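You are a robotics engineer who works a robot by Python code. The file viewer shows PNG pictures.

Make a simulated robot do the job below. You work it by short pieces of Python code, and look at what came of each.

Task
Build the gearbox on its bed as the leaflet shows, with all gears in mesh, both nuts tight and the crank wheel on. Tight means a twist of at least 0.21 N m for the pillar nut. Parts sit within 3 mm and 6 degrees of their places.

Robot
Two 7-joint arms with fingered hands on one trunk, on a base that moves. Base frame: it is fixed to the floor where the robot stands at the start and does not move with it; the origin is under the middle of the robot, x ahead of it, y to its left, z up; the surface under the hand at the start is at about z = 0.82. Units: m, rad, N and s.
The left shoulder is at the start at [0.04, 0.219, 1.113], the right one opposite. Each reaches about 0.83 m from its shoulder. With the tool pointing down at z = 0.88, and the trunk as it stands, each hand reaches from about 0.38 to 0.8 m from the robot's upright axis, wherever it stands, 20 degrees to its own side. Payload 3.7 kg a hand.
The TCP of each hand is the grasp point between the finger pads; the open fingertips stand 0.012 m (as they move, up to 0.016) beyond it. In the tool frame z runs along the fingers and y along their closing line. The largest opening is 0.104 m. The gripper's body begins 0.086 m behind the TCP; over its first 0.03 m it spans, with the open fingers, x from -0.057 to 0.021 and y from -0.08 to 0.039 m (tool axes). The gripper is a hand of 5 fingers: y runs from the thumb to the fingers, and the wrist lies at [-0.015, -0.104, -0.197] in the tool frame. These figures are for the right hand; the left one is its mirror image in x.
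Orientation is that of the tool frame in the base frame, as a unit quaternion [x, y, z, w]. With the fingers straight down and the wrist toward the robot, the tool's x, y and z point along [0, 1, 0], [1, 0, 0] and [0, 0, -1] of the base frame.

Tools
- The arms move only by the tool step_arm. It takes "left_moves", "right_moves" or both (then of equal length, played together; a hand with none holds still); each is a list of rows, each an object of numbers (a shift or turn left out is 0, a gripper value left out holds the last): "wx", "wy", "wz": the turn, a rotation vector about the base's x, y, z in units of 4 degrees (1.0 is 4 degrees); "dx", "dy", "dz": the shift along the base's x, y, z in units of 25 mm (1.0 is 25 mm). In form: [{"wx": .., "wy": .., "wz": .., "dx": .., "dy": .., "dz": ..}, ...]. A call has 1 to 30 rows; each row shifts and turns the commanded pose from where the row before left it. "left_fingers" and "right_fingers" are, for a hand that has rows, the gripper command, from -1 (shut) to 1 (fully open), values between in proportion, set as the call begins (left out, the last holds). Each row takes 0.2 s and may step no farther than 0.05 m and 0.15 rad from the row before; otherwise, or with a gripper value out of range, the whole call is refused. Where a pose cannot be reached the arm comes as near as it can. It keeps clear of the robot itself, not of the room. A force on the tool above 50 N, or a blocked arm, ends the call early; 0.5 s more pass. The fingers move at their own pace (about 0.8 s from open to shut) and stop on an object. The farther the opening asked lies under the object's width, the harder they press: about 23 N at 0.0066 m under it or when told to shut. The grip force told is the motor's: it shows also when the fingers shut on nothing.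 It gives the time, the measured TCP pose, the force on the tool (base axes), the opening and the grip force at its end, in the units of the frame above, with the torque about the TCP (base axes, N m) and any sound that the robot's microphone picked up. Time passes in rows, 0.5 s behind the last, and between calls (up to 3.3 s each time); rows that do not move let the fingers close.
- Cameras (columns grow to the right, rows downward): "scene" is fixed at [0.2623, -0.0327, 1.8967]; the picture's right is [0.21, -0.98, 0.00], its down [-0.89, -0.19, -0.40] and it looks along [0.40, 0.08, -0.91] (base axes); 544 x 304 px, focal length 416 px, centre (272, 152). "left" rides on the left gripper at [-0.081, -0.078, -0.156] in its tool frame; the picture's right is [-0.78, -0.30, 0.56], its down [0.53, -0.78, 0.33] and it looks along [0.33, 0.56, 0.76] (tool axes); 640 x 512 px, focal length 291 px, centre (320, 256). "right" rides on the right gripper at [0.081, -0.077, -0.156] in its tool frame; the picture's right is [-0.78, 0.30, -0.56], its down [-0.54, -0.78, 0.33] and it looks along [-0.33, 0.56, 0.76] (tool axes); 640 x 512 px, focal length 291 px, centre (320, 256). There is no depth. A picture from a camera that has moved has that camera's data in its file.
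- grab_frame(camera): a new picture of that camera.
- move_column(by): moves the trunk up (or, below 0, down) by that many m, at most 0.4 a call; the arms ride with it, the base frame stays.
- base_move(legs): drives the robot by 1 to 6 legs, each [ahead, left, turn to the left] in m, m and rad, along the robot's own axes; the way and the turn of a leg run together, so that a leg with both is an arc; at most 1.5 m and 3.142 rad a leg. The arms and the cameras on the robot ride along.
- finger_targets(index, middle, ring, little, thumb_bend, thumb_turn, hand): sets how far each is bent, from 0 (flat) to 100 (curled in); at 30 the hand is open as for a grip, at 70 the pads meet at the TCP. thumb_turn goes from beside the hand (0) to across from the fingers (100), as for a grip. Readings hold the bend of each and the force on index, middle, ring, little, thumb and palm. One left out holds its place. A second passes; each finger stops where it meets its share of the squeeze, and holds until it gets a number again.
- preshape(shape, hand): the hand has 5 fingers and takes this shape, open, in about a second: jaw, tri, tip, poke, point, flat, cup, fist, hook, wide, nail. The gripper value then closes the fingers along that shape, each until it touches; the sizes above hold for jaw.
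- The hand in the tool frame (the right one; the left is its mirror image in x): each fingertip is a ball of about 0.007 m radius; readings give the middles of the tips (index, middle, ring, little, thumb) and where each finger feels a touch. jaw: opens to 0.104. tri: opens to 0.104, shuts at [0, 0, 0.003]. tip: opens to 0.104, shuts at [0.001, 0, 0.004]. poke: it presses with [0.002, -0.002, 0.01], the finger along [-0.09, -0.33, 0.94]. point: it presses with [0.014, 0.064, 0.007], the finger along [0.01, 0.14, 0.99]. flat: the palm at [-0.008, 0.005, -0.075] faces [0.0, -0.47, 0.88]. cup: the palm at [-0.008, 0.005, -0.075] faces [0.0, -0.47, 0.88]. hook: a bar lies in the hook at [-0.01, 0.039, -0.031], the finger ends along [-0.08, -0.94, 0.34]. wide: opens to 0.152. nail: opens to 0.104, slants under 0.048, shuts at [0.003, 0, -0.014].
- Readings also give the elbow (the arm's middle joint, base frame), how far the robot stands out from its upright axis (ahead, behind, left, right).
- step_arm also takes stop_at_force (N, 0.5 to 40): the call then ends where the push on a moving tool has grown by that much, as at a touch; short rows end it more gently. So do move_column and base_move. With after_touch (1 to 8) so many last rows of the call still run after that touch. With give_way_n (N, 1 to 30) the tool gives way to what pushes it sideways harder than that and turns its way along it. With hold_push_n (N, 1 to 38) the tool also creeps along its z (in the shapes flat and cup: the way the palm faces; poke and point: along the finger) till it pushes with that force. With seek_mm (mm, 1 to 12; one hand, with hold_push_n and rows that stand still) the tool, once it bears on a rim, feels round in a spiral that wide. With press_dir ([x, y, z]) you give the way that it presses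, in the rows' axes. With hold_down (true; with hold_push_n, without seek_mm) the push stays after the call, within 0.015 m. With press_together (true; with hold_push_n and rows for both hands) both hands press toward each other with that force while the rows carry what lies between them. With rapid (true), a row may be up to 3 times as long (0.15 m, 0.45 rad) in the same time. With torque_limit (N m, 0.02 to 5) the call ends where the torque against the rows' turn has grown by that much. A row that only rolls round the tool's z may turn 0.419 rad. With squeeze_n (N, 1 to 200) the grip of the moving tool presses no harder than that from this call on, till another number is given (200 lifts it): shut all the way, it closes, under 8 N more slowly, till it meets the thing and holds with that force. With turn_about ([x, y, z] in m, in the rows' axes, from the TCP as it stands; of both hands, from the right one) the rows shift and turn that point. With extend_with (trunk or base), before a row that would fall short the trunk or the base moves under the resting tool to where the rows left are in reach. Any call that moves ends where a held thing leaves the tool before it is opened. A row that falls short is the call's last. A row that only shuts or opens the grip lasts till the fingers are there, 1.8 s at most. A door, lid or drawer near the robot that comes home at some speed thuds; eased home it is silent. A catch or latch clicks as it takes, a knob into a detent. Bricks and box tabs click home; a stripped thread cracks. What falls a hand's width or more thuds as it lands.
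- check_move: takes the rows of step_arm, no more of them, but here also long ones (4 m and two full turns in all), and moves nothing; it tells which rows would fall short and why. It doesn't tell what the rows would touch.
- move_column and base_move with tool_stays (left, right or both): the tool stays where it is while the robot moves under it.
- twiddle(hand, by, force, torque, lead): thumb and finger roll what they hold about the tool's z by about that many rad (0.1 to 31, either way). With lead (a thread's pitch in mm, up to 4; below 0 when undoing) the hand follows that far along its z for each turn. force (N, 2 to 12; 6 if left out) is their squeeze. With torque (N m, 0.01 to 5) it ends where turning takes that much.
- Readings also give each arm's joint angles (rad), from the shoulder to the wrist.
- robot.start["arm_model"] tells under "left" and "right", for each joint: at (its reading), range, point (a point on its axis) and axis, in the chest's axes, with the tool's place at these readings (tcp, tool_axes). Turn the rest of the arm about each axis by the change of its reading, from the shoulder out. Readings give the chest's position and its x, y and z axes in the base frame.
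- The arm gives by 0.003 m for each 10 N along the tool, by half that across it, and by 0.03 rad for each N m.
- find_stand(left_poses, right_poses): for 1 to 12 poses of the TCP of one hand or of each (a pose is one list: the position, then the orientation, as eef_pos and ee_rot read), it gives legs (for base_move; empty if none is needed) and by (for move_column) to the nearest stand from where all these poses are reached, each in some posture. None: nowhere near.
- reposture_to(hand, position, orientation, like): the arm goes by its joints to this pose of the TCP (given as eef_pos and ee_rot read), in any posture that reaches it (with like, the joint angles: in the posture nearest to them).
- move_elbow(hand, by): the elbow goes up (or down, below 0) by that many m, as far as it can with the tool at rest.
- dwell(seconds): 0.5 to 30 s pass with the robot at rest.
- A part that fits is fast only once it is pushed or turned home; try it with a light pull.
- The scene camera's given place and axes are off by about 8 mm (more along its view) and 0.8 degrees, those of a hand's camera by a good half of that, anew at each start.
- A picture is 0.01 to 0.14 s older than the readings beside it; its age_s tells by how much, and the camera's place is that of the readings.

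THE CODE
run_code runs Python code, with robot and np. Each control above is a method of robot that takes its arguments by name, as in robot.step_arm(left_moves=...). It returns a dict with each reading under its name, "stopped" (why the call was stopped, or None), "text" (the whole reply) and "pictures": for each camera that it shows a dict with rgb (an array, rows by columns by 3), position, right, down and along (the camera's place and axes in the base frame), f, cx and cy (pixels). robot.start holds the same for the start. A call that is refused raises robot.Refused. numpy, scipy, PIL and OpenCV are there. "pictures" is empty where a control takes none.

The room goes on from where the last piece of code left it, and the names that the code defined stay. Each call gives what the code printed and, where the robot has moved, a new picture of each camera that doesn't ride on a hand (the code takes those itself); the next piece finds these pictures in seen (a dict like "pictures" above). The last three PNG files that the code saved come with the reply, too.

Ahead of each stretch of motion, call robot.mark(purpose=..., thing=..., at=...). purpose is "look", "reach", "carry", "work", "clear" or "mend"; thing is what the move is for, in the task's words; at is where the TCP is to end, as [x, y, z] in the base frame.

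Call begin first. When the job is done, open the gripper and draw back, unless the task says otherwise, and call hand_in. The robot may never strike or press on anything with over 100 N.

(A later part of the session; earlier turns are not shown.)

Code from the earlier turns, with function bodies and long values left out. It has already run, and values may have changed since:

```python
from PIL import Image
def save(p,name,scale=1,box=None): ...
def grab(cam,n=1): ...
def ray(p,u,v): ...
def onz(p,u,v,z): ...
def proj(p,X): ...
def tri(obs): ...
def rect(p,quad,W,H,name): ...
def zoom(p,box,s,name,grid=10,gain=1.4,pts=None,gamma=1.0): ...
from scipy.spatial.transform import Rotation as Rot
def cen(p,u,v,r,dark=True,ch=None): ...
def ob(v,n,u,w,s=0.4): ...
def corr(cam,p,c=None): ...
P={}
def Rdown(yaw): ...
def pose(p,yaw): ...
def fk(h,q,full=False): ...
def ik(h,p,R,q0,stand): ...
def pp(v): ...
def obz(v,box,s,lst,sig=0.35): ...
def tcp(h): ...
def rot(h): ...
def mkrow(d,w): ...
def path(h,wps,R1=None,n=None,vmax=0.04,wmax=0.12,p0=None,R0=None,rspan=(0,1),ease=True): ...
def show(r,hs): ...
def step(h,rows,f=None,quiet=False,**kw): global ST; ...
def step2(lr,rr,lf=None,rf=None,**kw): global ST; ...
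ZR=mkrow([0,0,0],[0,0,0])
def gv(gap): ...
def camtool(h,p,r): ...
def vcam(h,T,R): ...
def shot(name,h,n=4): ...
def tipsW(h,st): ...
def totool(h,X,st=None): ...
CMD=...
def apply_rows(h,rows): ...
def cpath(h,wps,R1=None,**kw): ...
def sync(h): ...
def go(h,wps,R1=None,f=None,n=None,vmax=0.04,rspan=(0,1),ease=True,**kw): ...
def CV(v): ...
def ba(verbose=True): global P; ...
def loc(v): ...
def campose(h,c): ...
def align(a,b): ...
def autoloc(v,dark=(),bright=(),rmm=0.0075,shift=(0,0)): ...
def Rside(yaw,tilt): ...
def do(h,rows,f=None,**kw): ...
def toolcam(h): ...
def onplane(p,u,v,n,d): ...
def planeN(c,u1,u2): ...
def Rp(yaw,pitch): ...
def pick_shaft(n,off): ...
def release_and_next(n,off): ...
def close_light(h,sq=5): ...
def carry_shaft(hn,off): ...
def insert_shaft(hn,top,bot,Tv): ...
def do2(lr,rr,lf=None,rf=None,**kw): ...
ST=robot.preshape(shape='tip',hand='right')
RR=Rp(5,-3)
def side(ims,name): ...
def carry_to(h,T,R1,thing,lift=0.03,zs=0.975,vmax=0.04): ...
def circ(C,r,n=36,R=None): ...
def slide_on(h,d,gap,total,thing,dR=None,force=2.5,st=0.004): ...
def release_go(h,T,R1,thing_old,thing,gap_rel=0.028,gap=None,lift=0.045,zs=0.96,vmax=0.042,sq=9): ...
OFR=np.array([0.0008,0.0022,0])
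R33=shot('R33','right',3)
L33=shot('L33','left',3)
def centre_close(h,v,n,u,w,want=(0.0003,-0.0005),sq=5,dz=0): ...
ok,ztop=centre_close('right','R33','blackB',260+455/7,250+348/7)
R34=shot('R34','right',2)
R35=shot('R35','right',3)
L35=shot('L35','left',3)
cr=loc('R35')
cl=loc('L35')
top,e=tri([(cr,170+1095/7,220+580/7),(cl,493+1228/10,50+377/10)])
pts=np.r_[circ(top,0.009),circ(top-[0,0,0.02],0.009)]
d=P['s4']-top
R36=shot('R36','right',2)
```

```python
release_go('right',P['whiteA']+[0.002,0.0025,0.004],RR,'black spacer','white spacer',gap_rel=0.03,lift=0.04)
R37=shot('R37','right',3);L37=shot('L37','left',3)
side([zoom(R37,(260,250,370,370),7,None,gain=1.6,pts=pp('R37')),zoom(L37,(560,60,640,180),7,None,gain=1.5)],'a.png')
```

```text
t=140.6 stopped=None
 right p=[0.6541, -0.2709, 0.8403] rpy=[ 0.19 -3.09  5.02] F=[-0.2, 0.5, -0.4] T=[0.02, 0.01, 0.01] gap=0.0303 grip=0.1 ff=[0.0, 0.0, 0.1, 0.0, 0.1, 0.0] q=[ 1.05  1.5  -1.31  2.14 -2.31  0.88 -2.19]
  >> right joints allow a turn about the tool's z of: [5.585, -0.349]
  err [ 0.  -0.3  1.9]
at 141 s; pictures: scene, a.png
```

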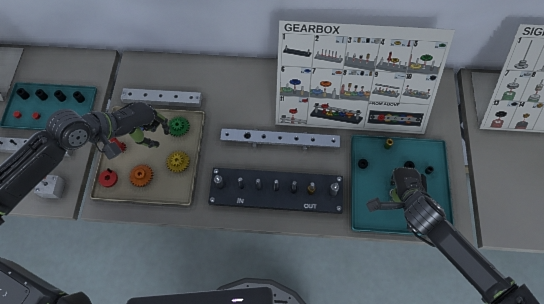

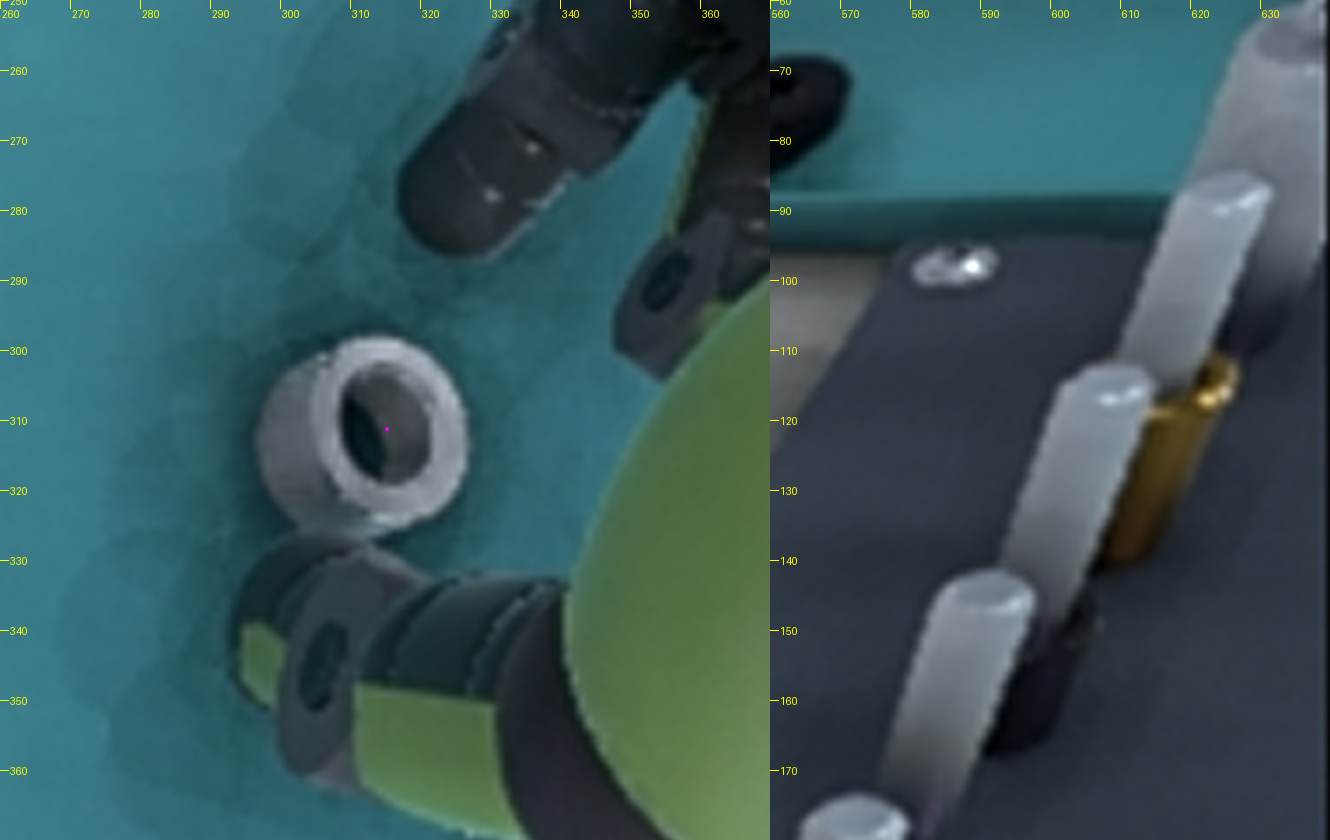

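```python
def centre_touch(h,v,n,u,w,want=(0.0003,-0.0003),down=0.009):
    ob(v,n,u,w,0.35);c=loc(v);Tv,Rv=campose(h,c);tt=Rv.inv().apply(P[n]-Tv)
    W=Tv+Rv.apply([want[0],want[1],0.0035]);d=P[n]-W;d[2]=0;print('top in tool',tt.round(4),'shift',d.round(4))
    k=int(round(down/0.002))
    rows=[mkrow(d+[0,0,-0.002],[0,0,0])]+[mkrow([0,0,-0.002],[0,0,0])]*(k-1)
    return do(h,rows,stop_at_force=2.0)
r=centre_touch('right','R37','whiteA',260+389/7,250+431/7,down=0.008)
print(CMD['right'][0])
close_light('right',5)
R38=shot('R38','right',2);zoom(R38,(260,250,370,370),7,'a.png',gain=1.6)
```

```text
R37 loc [-0.1 -0.1  0.   0.2 -0.2  0. ] res {'whiteA': 0.0}
top in tool [-0.0017 -0.0024  0.0073] shift [-0.0018 -0.0022  0.    ]
t=141.9 stopped=stopped in row 4 (right hand): the force on the tool changed by as much as was asked; the commanded pose now lies on the row's line, as far along as the tool got
 right p=[0.6528, -0.2742, 0.8377] rpy=[ 0.19 -3.09  5.02] F=[-0.2, -0.6, 0.4] T=[0.0, 0.0, 0.0] gap=0.0302 grip=0.0 ff=[0.1, 0.1, 0.0, 0.0, 0.3, 0.0] q=[ 1.04  1.51 -1.32  2.14 -2.32  0.86 -2.18]
  >> right joints allow a turn about the tool's z of: [5.585, -0.349]
  >> stopped in row 4 (right hand): the force on the tool changed by as much as was asked; the commanded pose now lies on the row's line, as far along as the tool got
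  err [ 0.4 -1.5  1.2]
[ 0.65239014 -0.27266876  0.83651759]
t=143.2 stopped=None
 right p=[0.6528, -0.2742, 0.8375] rpy=[ 0.19 -3.09  5.02] F=[0.1, 0.0, 0.1] T=[-0.02, 0.02, -0.04] gap=0.0159 grip=4.7 ff=[4.9, 0.0, 0.0, 0.0, 4.8, 0.1] q=[ 1.04  1.51 -1.32  2.14 -2.32  0.86 -2.18]
  >> left_mean force: [-0.04, -0.26, -0.05]
  >> right_mean force: [-0.13, -0.02, 0.61]
  >> right_touch: [[-0.0007, 0.0087, 0.004], -, -, -, [-0.0008, -0.0086, 0.0031]]
  >> right joints allow a turn about the tool's z of: [5.585, -0.349]
  err [ 0.4 -1.5  1. ]
[[0.001, 0.0129, 0.0039], [-0.0081, -0.0026, -0.0507], [-0.025, -0.007, -0.0585], [-0.0362, -0.0078, -0.0647], [0.0003, -0.0158, 0.0028]]
at 143 s; pictures: scene, a.png
```

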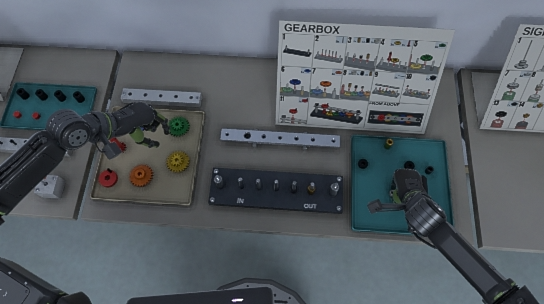

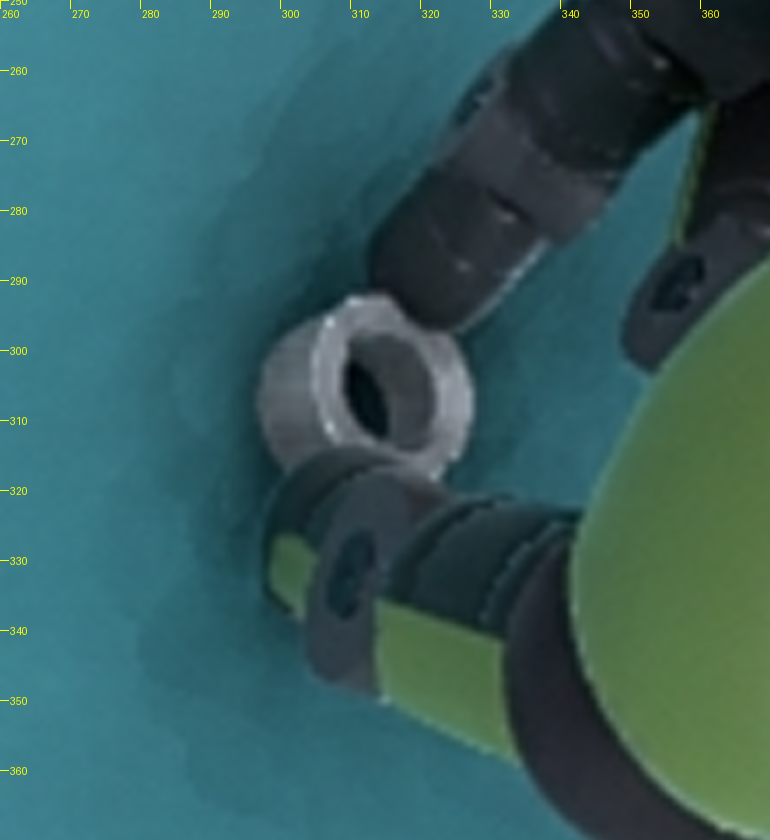

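```python
robot.mark(purpose='reach',thing='white spacer',at=(CMD['right'][0]+[0,0,-0.003]).tolist())
do('right',[mkrow([0,0,-0.0015],[0,0,0])]*2)
print(ST['right_fingertips'])
R39=shot('R39','right',2);zoom(R39,(260,250,370,370),7,'a.png',gain=1.6)
```

```text
t=143.9 stopped=None
 right p=[0.6509, -0.2743, 0.8365] rpy=[ 0.18 -3.09  5.19] F=[-0.2, -0.8, 3.9] T=[0.02, 0.09, 0.0] gap=0.015 grip=5.0 ff=[5.2, 0.0, 0.0, 0.0, 9.0, 0.1] q=[ 1.03  1.51 -1.32  2.14 -2.33  0.86 -2.18]
  >> right_touch: [[0.0015, 0.0089, 0.004], -, -, -, [0.0009, -0.013, 0.007]]
  >> right joints allow a turn about the tool's z of: [5.585, -0.349]
  err [-1.5 -1.6  3. ]
[[0.001, 0.0143, 0.0036], [-0.0087, -0.0026, -0.0568], [-0.0255, -0.0049, -0.0633], [-0.0362, -0.0073, -0.0691], [0.0003, -0.0158, 0.0028]]
at 144 s; pictures: scene, a.png
```

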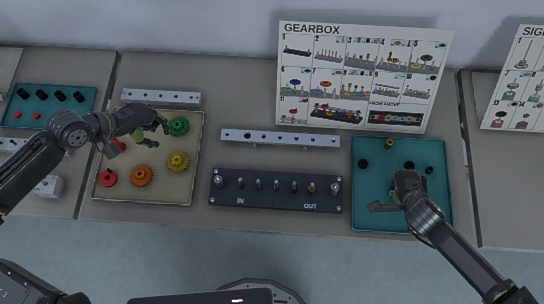

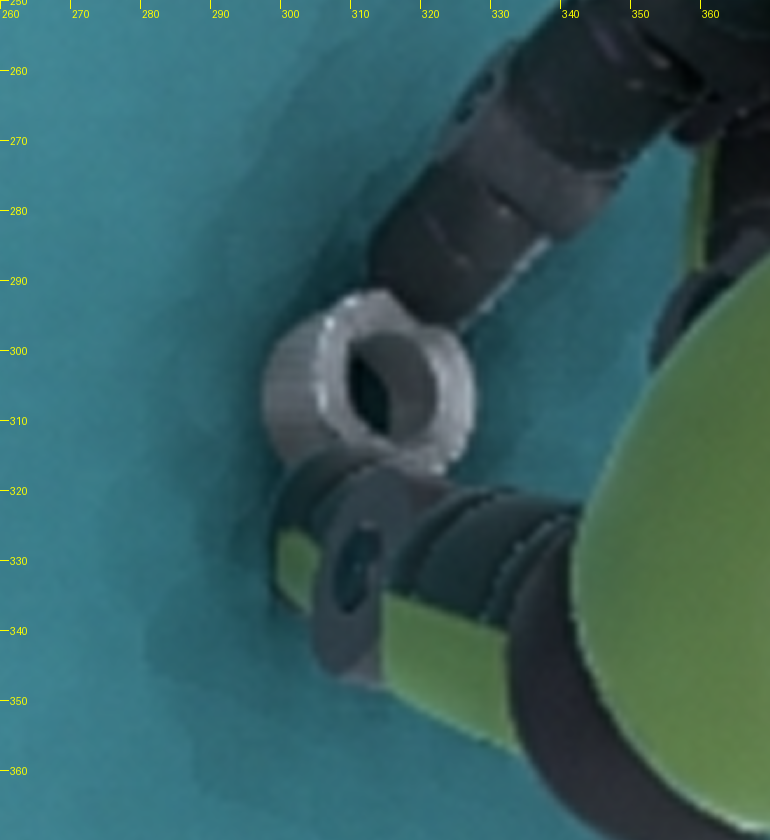

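```python
carry_to('right',P['s3']+[0.001,0.003,0.019],RR,'white spacer',zs=0.955)
R40=shot('R40','right',3);L40=shot('L40','left',3)
zoom(R40,(170,220,370,370),7,'a.png',gain=1.6,pts=pp('R40'))
zoom(L40,(550,90,640,190),10,'b.png',gain=1.5)
```

```text
t=148.5 stopped=None
 right p=[0.6, 0.0327, 0.9195] rpy=[ 0.03 -2.92  5.1 ] F=[-0.7, 0.1, 0.0] T=[0.0, -0.02, 0.01] gap=0.0146 grip=4.9 ff=[4.8, 0.0, 0.0, 0.0, 4.8, 0.1] q=[ 1.44  0.52 -1.45  2.23 -2.33  1.77 -1.51]
  >> right_touch: [[0.0015, 0.0087, 0.0052], -, -, -, [0.0008, -0.0092, 0.0025]]
  >> right joints allow a turn about the tool's z of: [4.887, -1.047]
  err [-1.  -0.5 -0.2]
[0.001, 0.0143, 0.0036] [0.0007, -0.0153, 0.0031]
at 149 s; pictures: scene, a.png, b.png
```

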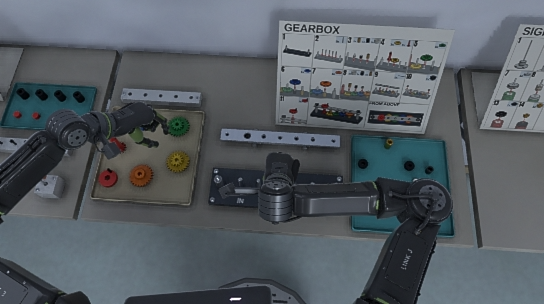

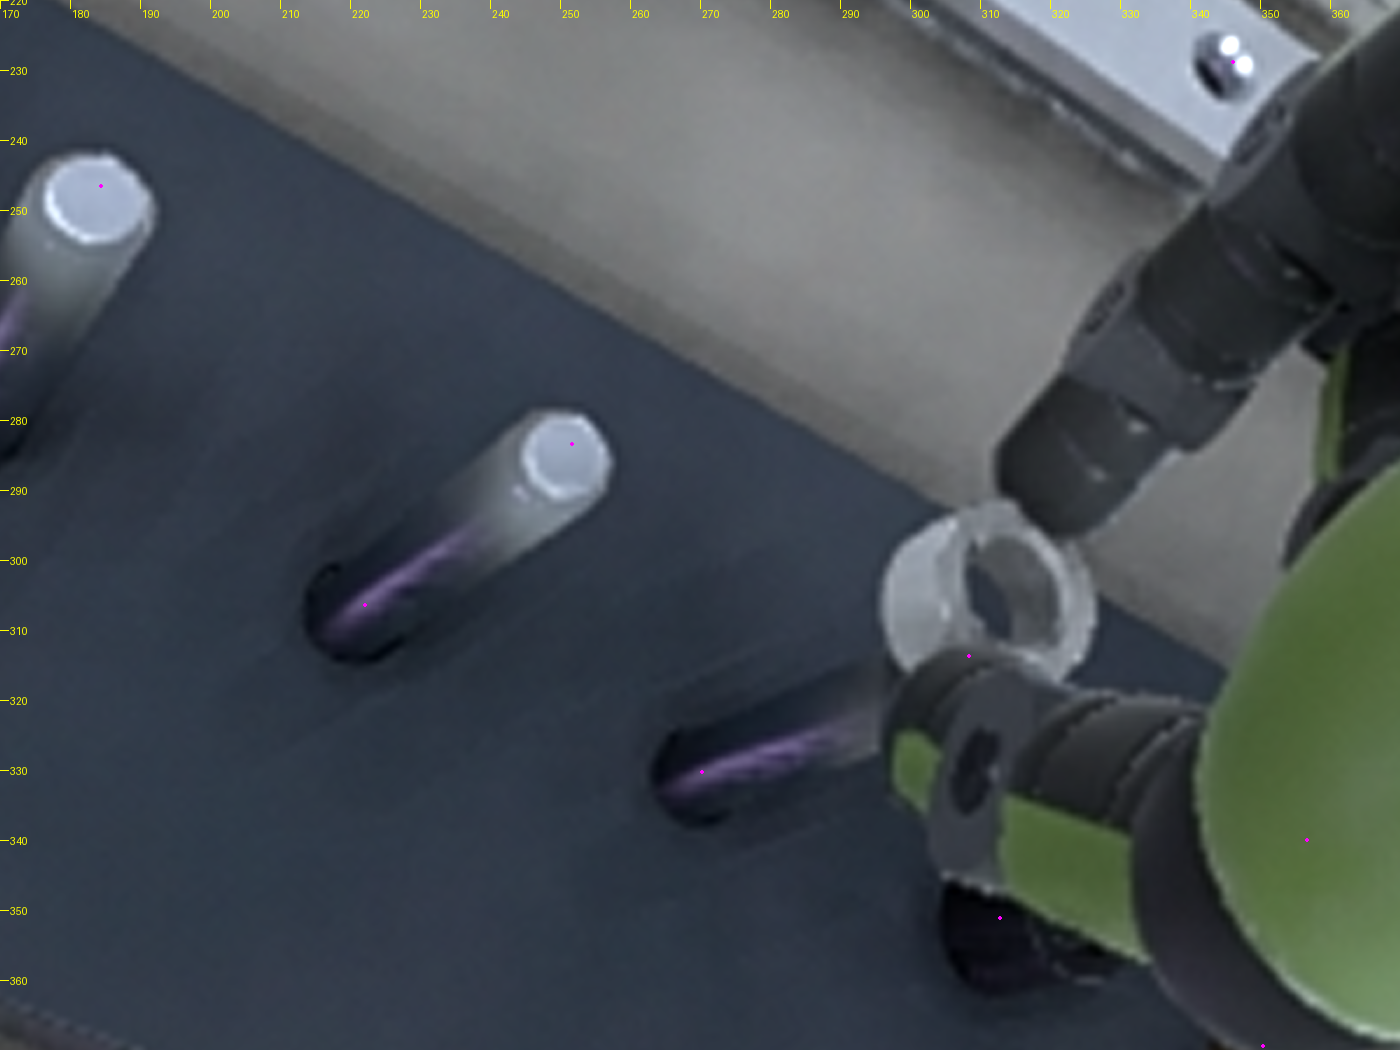

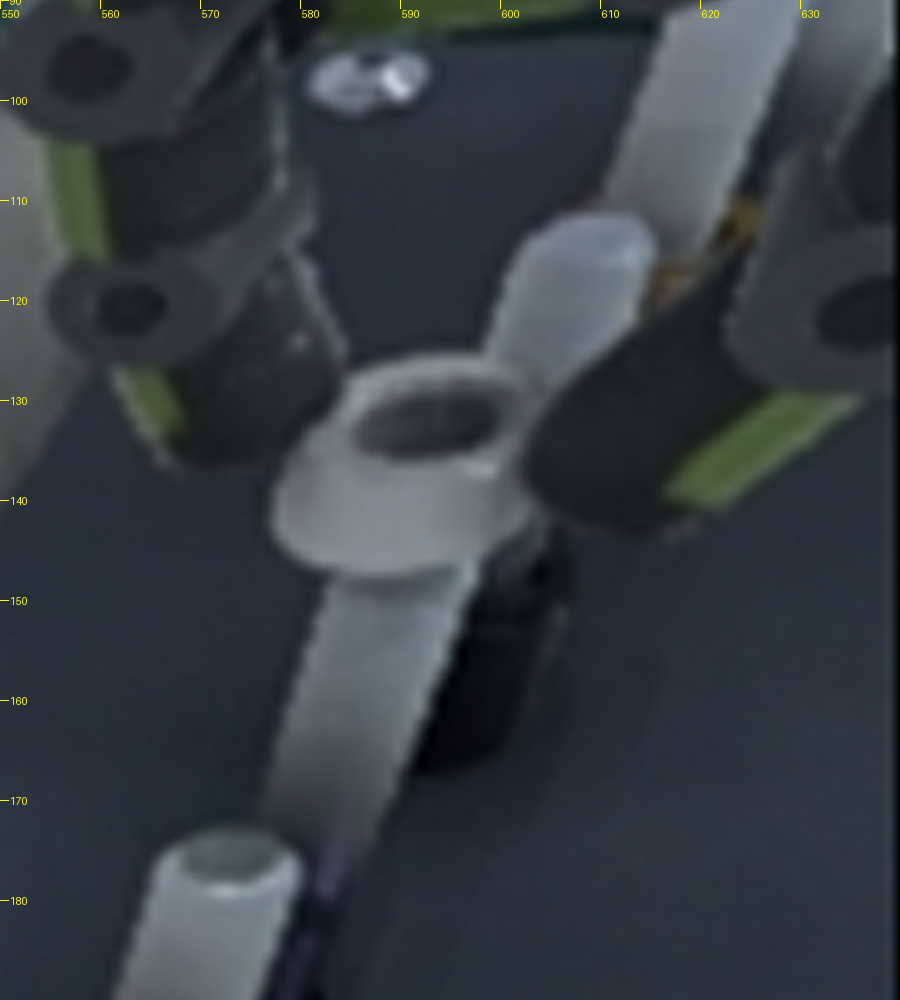

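```python
obz('R40',(170,220),7,[('s2',565,457),('h2',357,612),('h3',699,777),('b4',1225,66),('s1',98,198)],0.35)
cr=loc('R40')
obz('L40',(550,90),10,[('s4',597,238),('s2',231,857),('bs3',368,80)],0.35)
for n in ['bs1','bs2']: ob('L40',n,*cen(L40,*proj(CV('L28'),P[n]),8,dark=False),0.35)
cl=loc('L40')
top,e=tri([(cr,170+1014/7,220+592/7),(cl,550+430/10,90+419/10)]);print(top,e,P['s3'],campose('right',cr)[0],CMD['right'][0])
pts=np.r_[circ(top,0.009),circ(top-[0,0,0.01],0.009)]
side([zoom(R40,(280,280,345,335),10,None,gain=1.6,pts=proj(cr,pts)),zoom(L40,(565,110,625,165),10,None,gain=1.8,pts=proj(cl,pts))],'a.png')
d=P['s3']-top
if np.hypot(*d[:2])<0.004:
    s=slide_on('right',d,top[2]-0.01-P['s3'][2],CMD['right'][0][2]-0.880,'white spacer',force=2,st=0.003)
R41=shot('R41','right',2);zoom(R41,(230,250,370,370),7,'b.png',gain=1.8)
```

```text
R40 loc [ 0.3 -1.1 -0.6 -0.8  2.2  0.9] res {'s2': 0.5, 'h2': 0.4, 'h3': 0.3, 'b4': 0.2, 's1': 0.3}
L40 loc [ 1.3 -0.5  1.1  3.2  1.7 -0.5] res {'s4': 0.4, 's2': 0.6, 'bs3': 0.3, 'bs1': 0.1, 'bs2': 0.3}
[0.60082954 0.03516742 0.91650837] [array([ 0.3, -0.3]), array([0.2, 0.2])] [0.59995779 0.03021504 0.90068181] [0.60036562 0.03324749 0.92069436] [0.60095779 0.03321504 0.91968181]
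at 149 s; pictures: a.png, b.png
```

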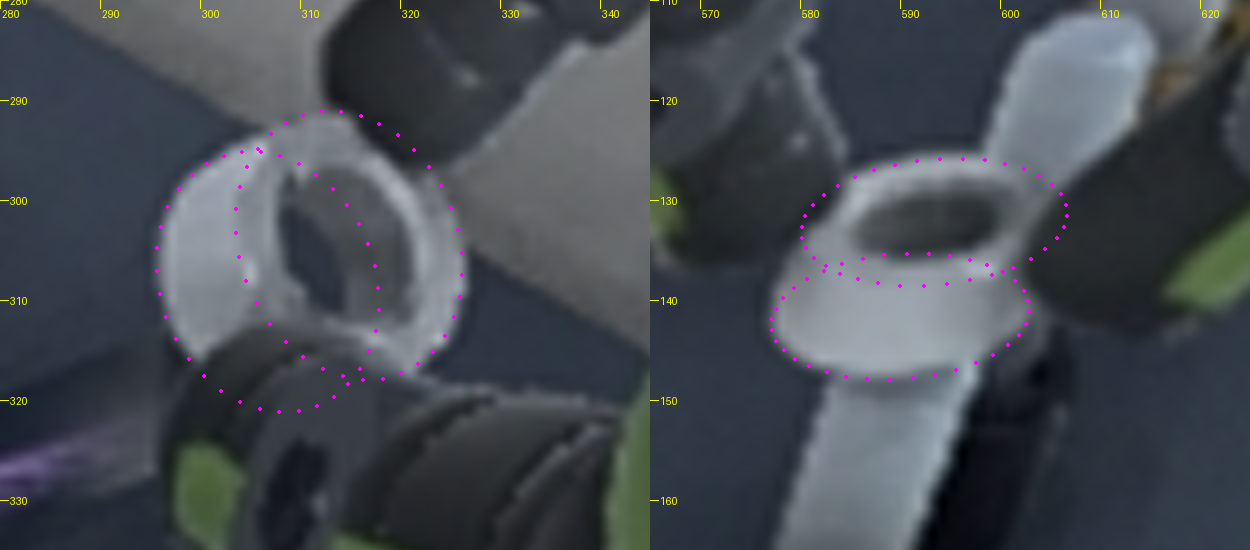

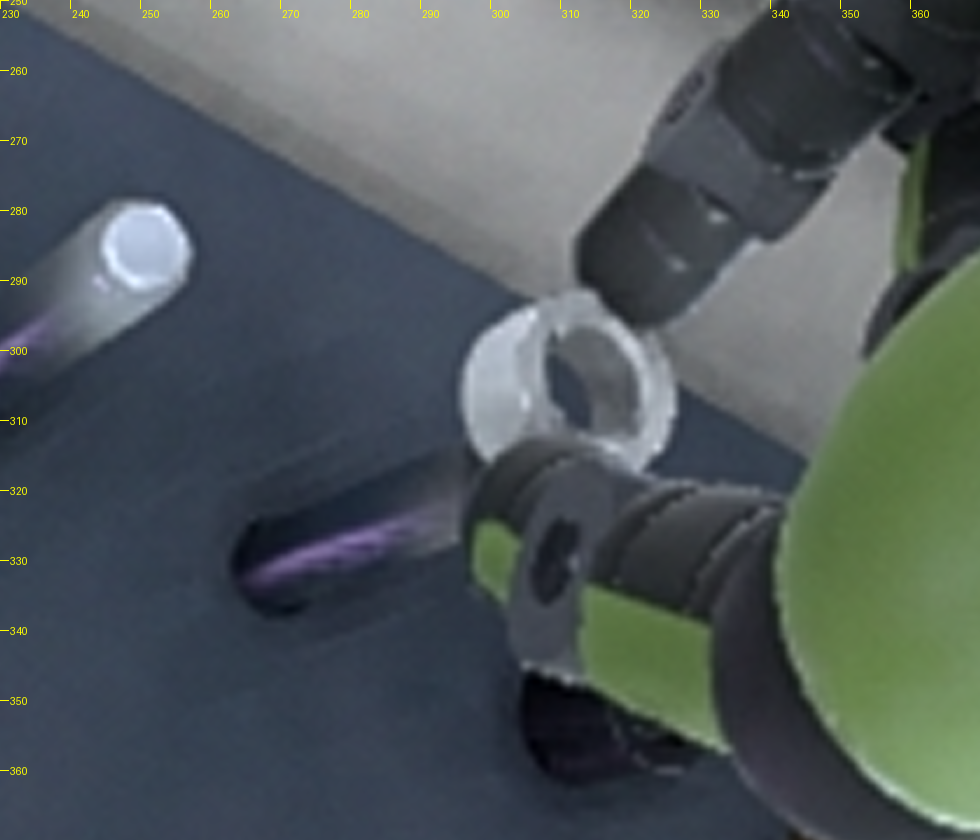

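```python
s=slide_on('right',d,top[2]-0.01-P['s3'][2]-0.001,CMD['right'][0][2]-0.880,'white spacer',force=2,st=0.003)
R41=shot('R41','right',2);zoom(R41,(230,250,370,370),7,'b.png',gain=1.8)
```

```text
t=151.9 stopped=None
 right p=[0.5985, 0.0259, 0.8812] rpy=[ 0.03 -2.92  5.1 ] F=[-0.4, 1.6, 1.0] T=[0.01, -0.03, -0.02] gap=0.0148 grip=5.2 ff=[5.4, 0.0, 0.1, 0.1, 5.3, 0.1] q=[ 1.37  0.55 -1.53  2.24 -2.44  1.71 -1.48]
  >> right_touch: [[0.0008, 0.0088, 0.0038], -, -, -, [0.0014, -0.0088, 0.0027]]
  >> right joints allow a turn about the tool's z of: [4.887, -1.222]
  err [-1.6 -2.4  1.2]
went 0.0397 of 0.0396818135942939
at 152 s; pictures: scene, b.png
```

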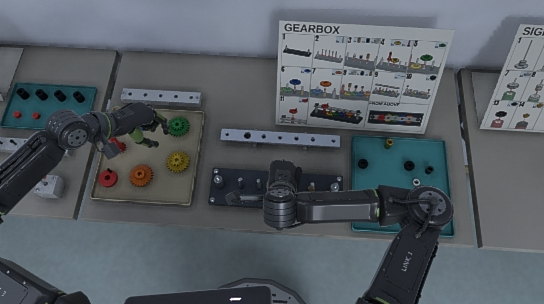

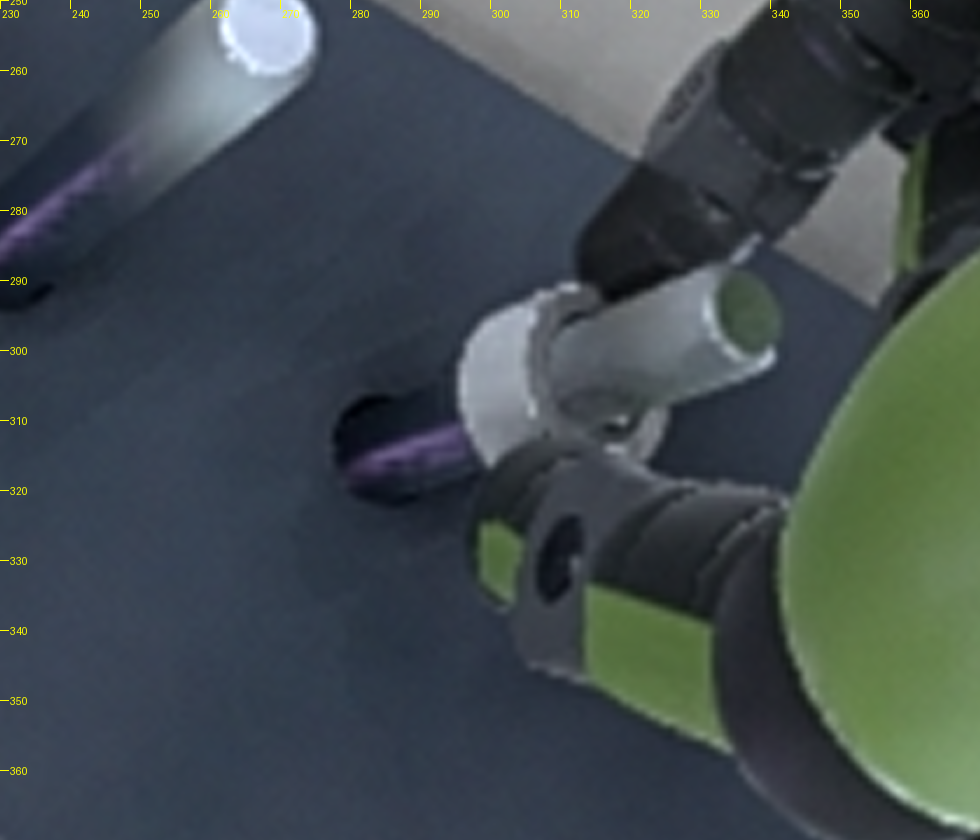

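```python
from scipy.ndimage import map_coordinates
def samp(c,X):
    u=proj(c,X);im=np.asarray(c['rgb'],float)
    ok=(u[:,0]>1)&(u[:,0]<im.shape[1]-2)&(u[:,1]>1)&(u[:,1]<im.shape[0]-2)
    return np.stack([map_coordinates(im[...,k],[u[:,1],u[:,0]],order=1,mode='nearest') for k in range(3)],-1),ok
COL={'yellow':[1,0.8,-1.8],'green':[-1,1.4,-0.4],'blue':[-1,-0.2,1.2],'orange':[1.3,-0.4,-0.9],'red':[1.4,-0.7,-0.7]}
def phase(c,C,r,N,col,arc=None):
    t=np.linspace(0,2*np.pi,720,endpoint=False);acc=0
    for rr_ in r:
        s,ok=samp(c,circ(C,rr_,720));g=s@np.array(COL[col],float)
        if arc is not None: ok=ok&(np.cos(t-np.radians(arc[0]))>np.cos(np.radians(arc[1])))
        from scipy.ndimage import uniform_filter1d
        g=g-uniform_filter1d(g,720//N,mode='wrap');acc=acc+(g*ok*np.exp(1j*N*t)).sum()/max(ok.sum(),1)
    return np.degrees(np.angle(acc))/N%(360/N),abs(acc)/len(r)
def ortho(c,C,half=0.04,s=8000,gain=1.6):
    n=int(2*half*s);a=(np.arange(n)-n/2)/s;Y,X=np.meshgrid(-a,-a)
    im,_=samp(c,np.c_[X.ravel()+C[0],Y.ravel()+C[1],np.full(n*n,C[2])])
    return Image.fromarray(np.clip(im.reshape(n,n,3)*gain,0,255).astype(np.uint8))
for v in ['L1','L28','L2']:
    c=CV(v)
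    for g in (['blue'] if v=='L2' else ['yellow','orange','blue','green']):
        print(v,g,'pinion',np.round(phase(c,P[g],[0.0148,0.0158],12,g),1),'wheel',[(dz,np.round(phase(c,P[g]-[0,0,dz],[0.030,0.031],24,g),1).tolist()) for dz in [0.009,0.011,0.013]])
side([ortho(CV('L28'),P['yellow']),ortho(CV('L2'),P['blue']-[0,0,0.011])],'a.png')
stand=(0.179,0.0363,0.129,1.1126)
for T,yaw,roll in [([0.63,-0.235,1.03],14,20),([0.63,-0.235,1.0],15,30),([0.64,-0.23,0.99],22,28),([0.62,-0.22,0.99],20,30)]:
    R=Rot.from_euler('x',roll,degrees=True)*Rdown(yaw);c=vcam('right',T,R)
    print(c['position'].round(3),[proj(c,P[n]+[0,0,0.025]).round() for n in ['s1','s2','s5']])
    print(robot.check_move(right_moves=cpath('right',[[0.6,0.02,0.95],T],R))['text'].split('\n')[0])
```

```text
L1 yellow pinion [11.1  9.2] wheel [(0.009, [3.7, 11.0]), (0.011, [3.8, 12.6]), (0.013, [3.9, 12.7])]
L1 orange pinion [20.   0.2] wheel [(0.009, [14.7, 8.9]), (0.011, [14.7, 8.8]), (0.013, [14.7, 8.2])]
L1 blue pinion [6.1 2. ] wheel [(0.009, [14.0, 2.3]), (0.011, [14.0, 3.1]), (0.013, [14.0, 2.9])]
L1 green pinion [13.6  2.3] wheel [(0.009, [6.2, 2.2]), (0.011, [6.2, 2.9]), (0.013, [6.3, 2.8])]
L28 yellow pinion [11.   8.9] wheel [(0.009, [3.6, 12.2]), (0.011, [3.7, 15.9]), (0.013, [3.7, 16.9])]
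L28 orange pinion [7.1 0.1] wheel [(0.009, [14.6, 15.5]), (0.011, [0.1, 15.6]), (0.013, [0.6, 14.7])]
L28 blue pinion [5.8 6.2] wheel [(0.009, [13.8, 7.0]), (0.011, [13.8, 9.5]), (0.013, [13.8, 6.7])]
L28 green pinion [11.8  1. ] wheel [(0.009, [3.9, 1.1]), (0.011, [5.7, 1.2]), (0.013, [7.4, 1.2])]
L2 blue pinion [ 6.5 11.4] wheel [(0.009, [13.8, 17.4]), (0.011, [13.7, 17.7]), (0.013, [13.7, 16.7])]
[ 0.533 -0.232  1.195] [array([-48., 170.]), array([ -5., 193.]), array([123., 261.])]
every row is in reach
[ 0.532 -0.262  1.162] [array([ -9., 200.]), array([ 25., 216.]), array([137., 268.])]
every row is in reach
[ 0.535 -0.263  1.147] [array([  2., 169.]), array([ 33., 188.]), array([136., 253.])]
every row is in reach
[ 0.517 -0.255  1.148] [array([ 29., 182.]), array([ 59., 199.]), array([163., 255.])]
every row is in reach
at 152 s; pictures: scene, a.png
```

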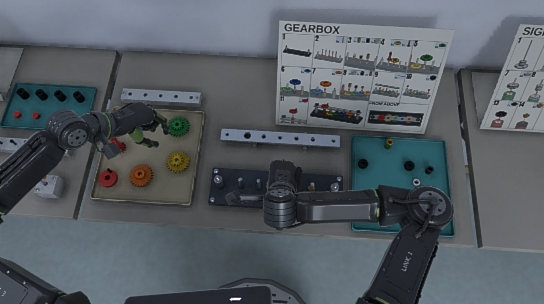

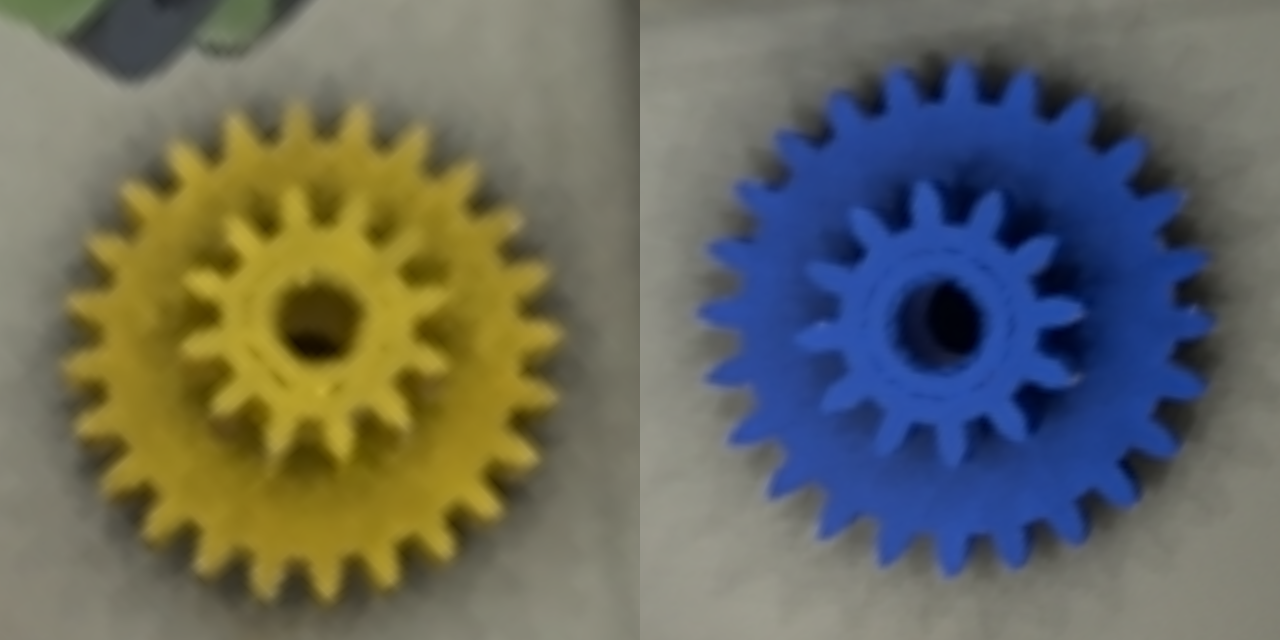

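```python
c=CMD['right'][0].copy()
robot.mark(purpose='clear',thing='white spacer',at=(c+[0,0,0.04]).tolist())
do('right',[ZR],gv(0.03),squeeze_n=9,quiet=True)
WR=np.array([0.62,-0.225,0.99]);RWR=Rot.from_euler('x',30,degrees=True)*Rdown(19)
rr=cpath('right',[c+[0,0,0.04]],n=2,ease=False)+path('right',[c+[0.003,-0.035,0.08],WR],RWR,p0=c+[0,0,0.04],R0=CMD['right'][1],n=9,rspan=(0.15,1))
T=P['yellow']+[0.001,0.001,0.022]
lr=cpath('left',[T+[0,0.002,0.04],T],Rp(-3.9,-3),n=11,rspan=(0,0.8))
robot.mark(purpose='reach',thing='yellow gear',at=T.tolist())
do2(lr,rr,lf=gv(0.044));print(ST['left_fingertips'])
L42=shot('L42','left');R42=shot('R42','right')
tw=tipsW('left',ST)[[0,4]]
zoom(L42,(280,230,440,390),7,'a.png',gain=1.5,pts=np.r_[pp('L42'),proj(CV('L42'),tw)])
zoom(R42,(0,140,300,380),5,'b.png',gain=1.5,pts=pp('R42'))
```

```text
t=156.7 stopped=None
 left p=[0.6288, 0.3108, 0.8644] rpy=[ 0.2  -3.16 -4.22] F=[-0.6, 1.1, -0.2] T=[0.0, -0.01, 0.04] gap=0.0411 grip=0.1 ff=[0.1, 0.1, 0.1, 0.0, 0.0, 0.1] q=[ 1.68  1.07 -1.9   2.1   0.87 -0.93  1.1 ]
 right p=[0.6197, -0.2248, 0.9913] rpy=[28.72 -9.34 16.57] F=[0.0, -0.2, 0.2] T=[0.02, -0.03, -0.02] gap=0.0296 grip=0.0 ff=[0.0, 0.0, 0.1, 0.1, 0.1, 0.1] q=[ 1.27  1.71 -1.21  2.1  -1.18  0.71 -2.92]
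  >> left joints allow a turn about the tool's z of: [3.665, -2.094]
  >> right joints allow a turn about the tool's z of: [5.934, 0.0]
  err [-1.1 -0.8 -2.4] [-0.3  0.2  1.3]
[[-0.0003, 0.0288, 0.0038], [0.0093, -0.0038, -0.047], [0.0248, -0.0063, -0.0555], [0.0357, -0.0082, -0.0616], [0.0002, -0.0297, 0.0036]]
at 157 s; pictures: scene, a.png, b.png
```

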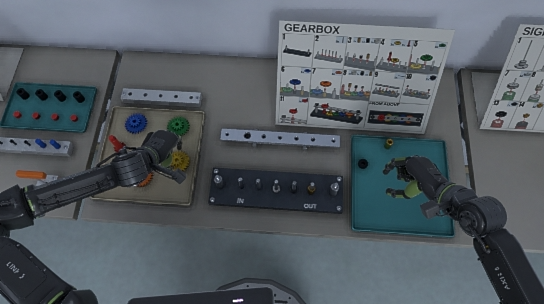

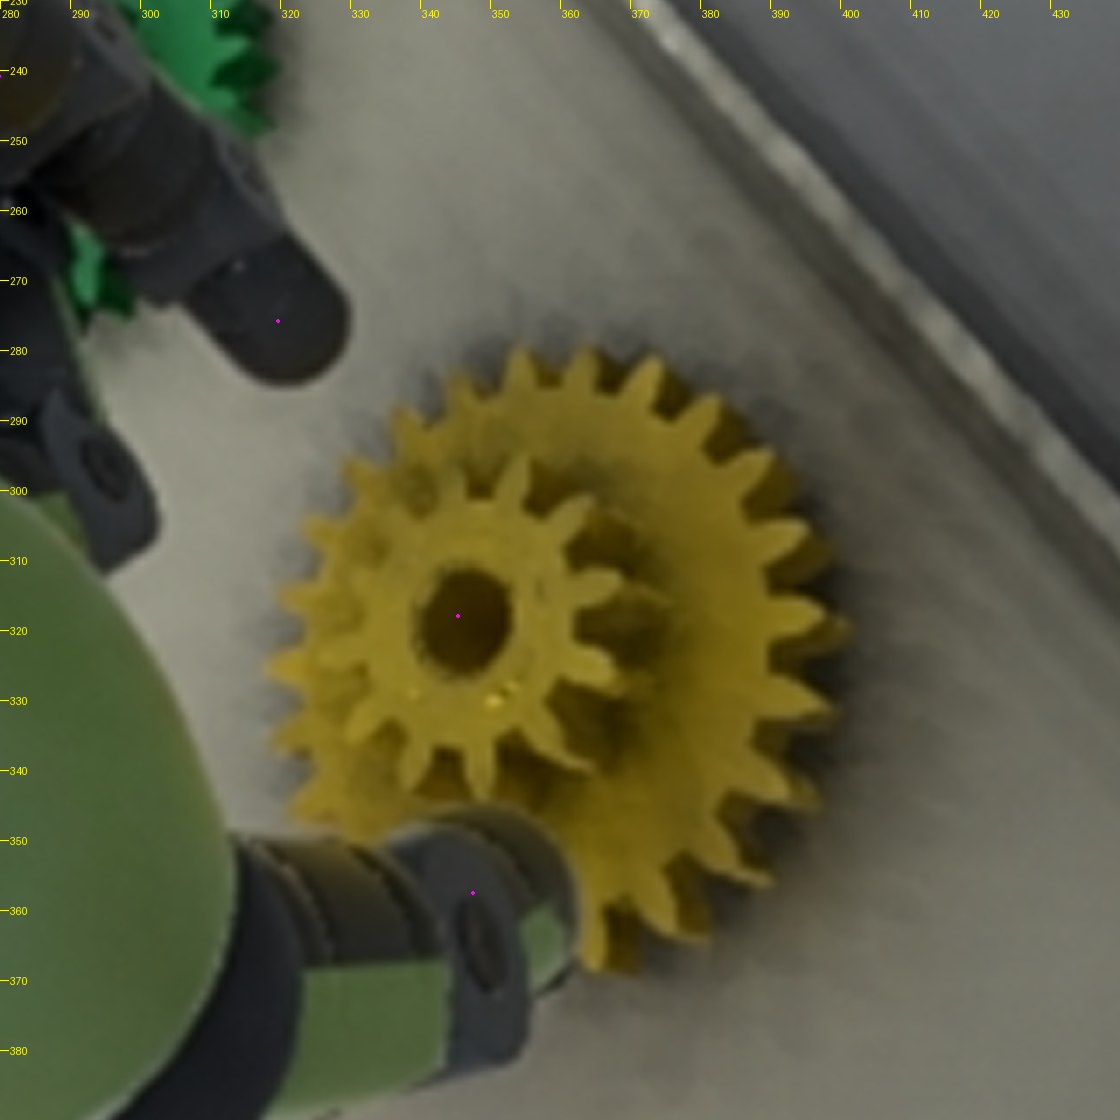

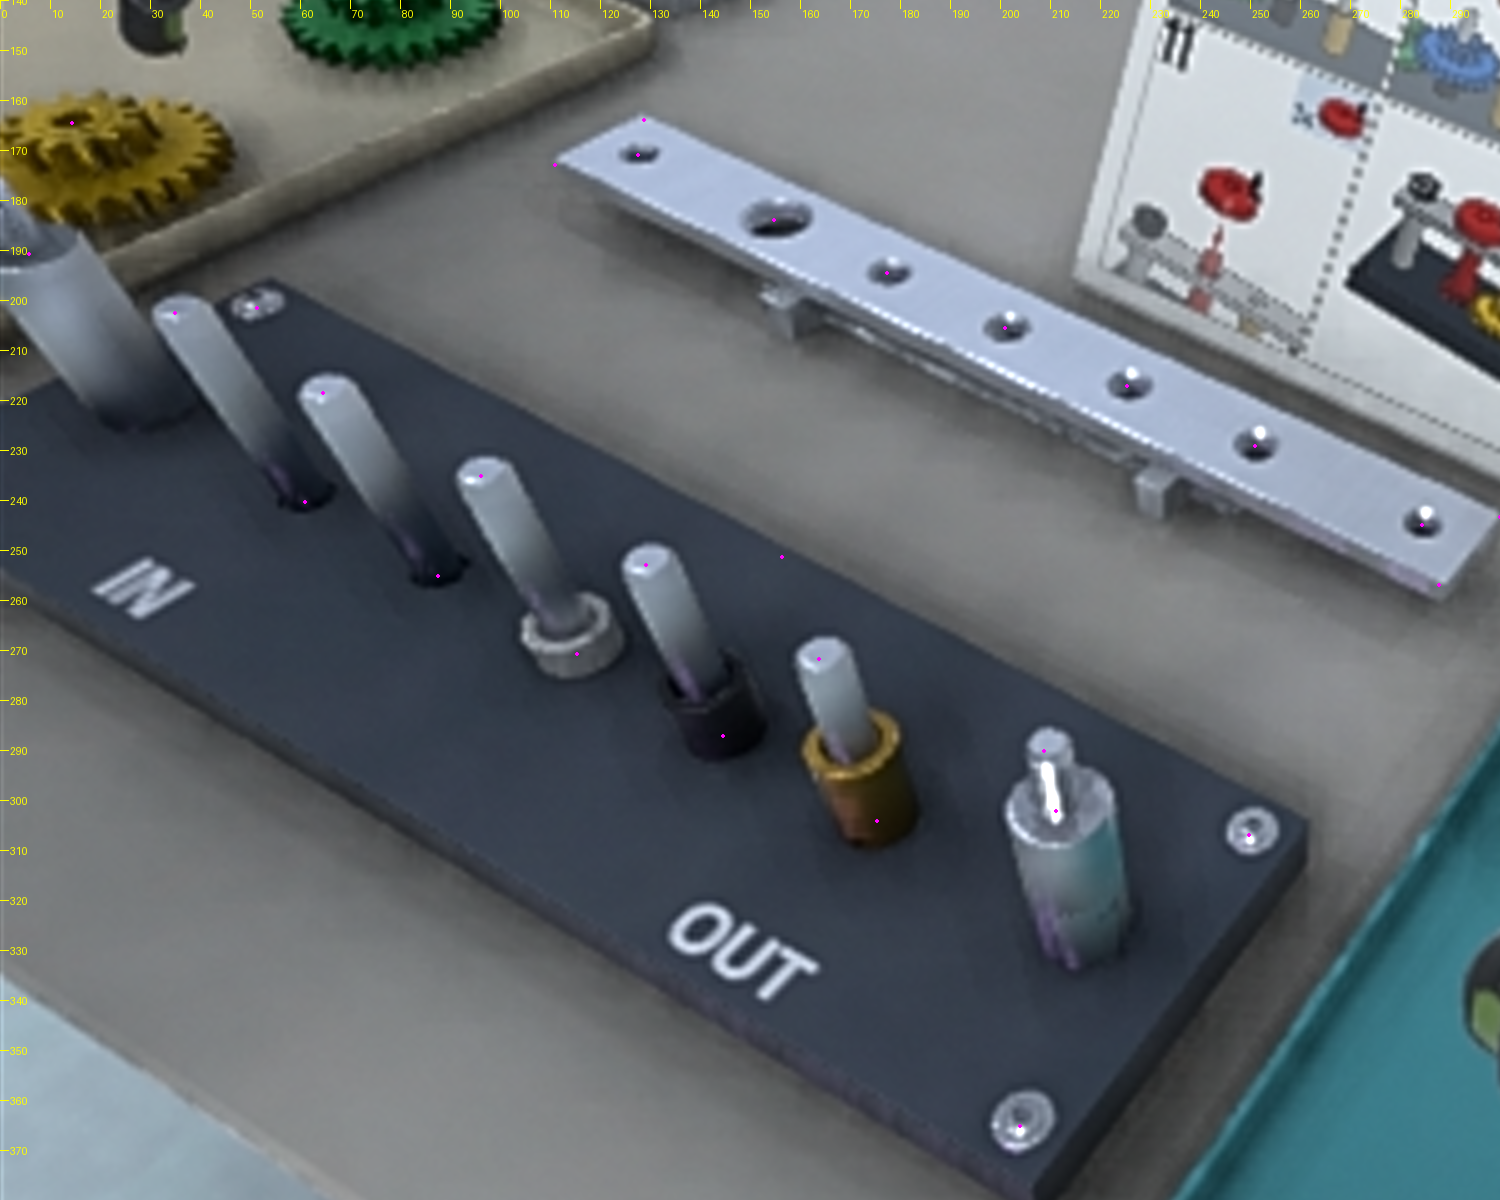

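```python
def centre_touch(h,v,n,u,w,want=(0.0003,-0.0003),down=0.009,fast=0.0,ang=None):
    ob(v,n,u,w,0.35);c=loc(v);Tv,Rv=campose(h,c);tt=Rv.inv().apply(P[n]-Tv)
    W=Tv+Rv.apply([want[0],want[1],0.0035]);d=P[n]-W;d[2]=0;print('top in tool',tt.round(4),'shift',d.round(4))
    k=int(round((down-fast)/0.002))
    rows=([mkrow(d+[0,0,-fast/2],[0,0,0]),mkrow([0,0,-fast/2],[0,0,0])] if fast else [mkrow(d,[0,0,0])])+[mkrow([0,0,-0.002],[0,0,0])]*k
    return do(h,rows,stop_at_force=2.0)
robot.mark(purpose='reach',thing='yellow gear',at=(P['yellow']+[0,0,0.001]).tolist())
centre_touch('left','L42','yellow',280+463/7,230+621/7,want=(-0.0005,-0.0005),down=0.024,fast=0.012)
print(CMD['left'][0])
close_light('left',7)
L43=shot('L43','left',3);R43=shot('R43','right',3)
side([zoom(L43,(280,240,410,380),7,None,gain=1.6),zoom(R43,(0,130,70,200),8,None,gain=1.6)],'a.png')
```

```text
L42 loc [-0.4 -0.3  0.1  0.6 -0.7  0.1] res {'yellow': 0.0}
top in tool [-0.0001 -0.0004  0.0206] shift [0.0011 0.0004 0.    ]
t=158.8 stopped=stopped in row 8 (left hand): the force on the tool changed by as much as was asked; the commanded pose now lies on the row's line, as far along as the tool got
 left p=[0.6304, 0.3104, 0.8465] rpy=[ 0.2  -3.16 -4.22] F=[-0.4, -0.1, 0.1] T=[0.03, 0.04, -0.01] gap=0.0409 grip=0.0 ff=[0.0, 0.0, 0.0, 0.0, 0.4, 0.1] q=[ 1.63  1.05 -1.9   2.08  0.81 -0.91  1.13]
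  >> left_touch: [-, -, -, -, [0.0037, -0.0324, 0.0115]]
  >> left joints allow a turn about the tool's z of: [0.524, -2.094]
  >> stopped in row 8 (left hand): the force on the tool changed by as much as was asked; the commanded pose now lies on the row's line, as far along as the tool got
  err [-0.6 -1.6  0. ]
[0.63100937 0.31198027 0.84647944]
t=159.7 stopped=None
 left p=[0.6302, 0.3104, 0.8467] rpy=[ 0.2  -3.16 -4.22] F=[-0.4, 0.5, 1.4] T=[0.0, 0.09, -0.01] gap=0.0274 grip=6.4 ff=[2.5, 0.1, 0.0, 0.1, 2.3, 0.0] q=[ 1.63  1.06 -1.9   2.08  0.81 -0.91  1.13]
  >> left_mean force: [0.01, -0.12, 0.95]
  >> left_touch: [[-0.0009, 0.0194, 0.0041], -, -, -, [-0.0006, -0.0217, 0.0091]]
  >> right_mean force: [0.28, 0.0, -0.05]
  >> left joints allow a turn about the tool's z of: [0.524, -2.094]
  err [-0.8 -1.6  0.2]
[[0.0002, 0.0229, 0.0047], [0.0093, -0.0038, -0.047], [0.0248, -0.0063, -0.0555], [0.0357, -0.0082, -0.0616], [-0.0008, -0.0205, 0.0033]]
at 160 s; pictures: scene, a.png
```

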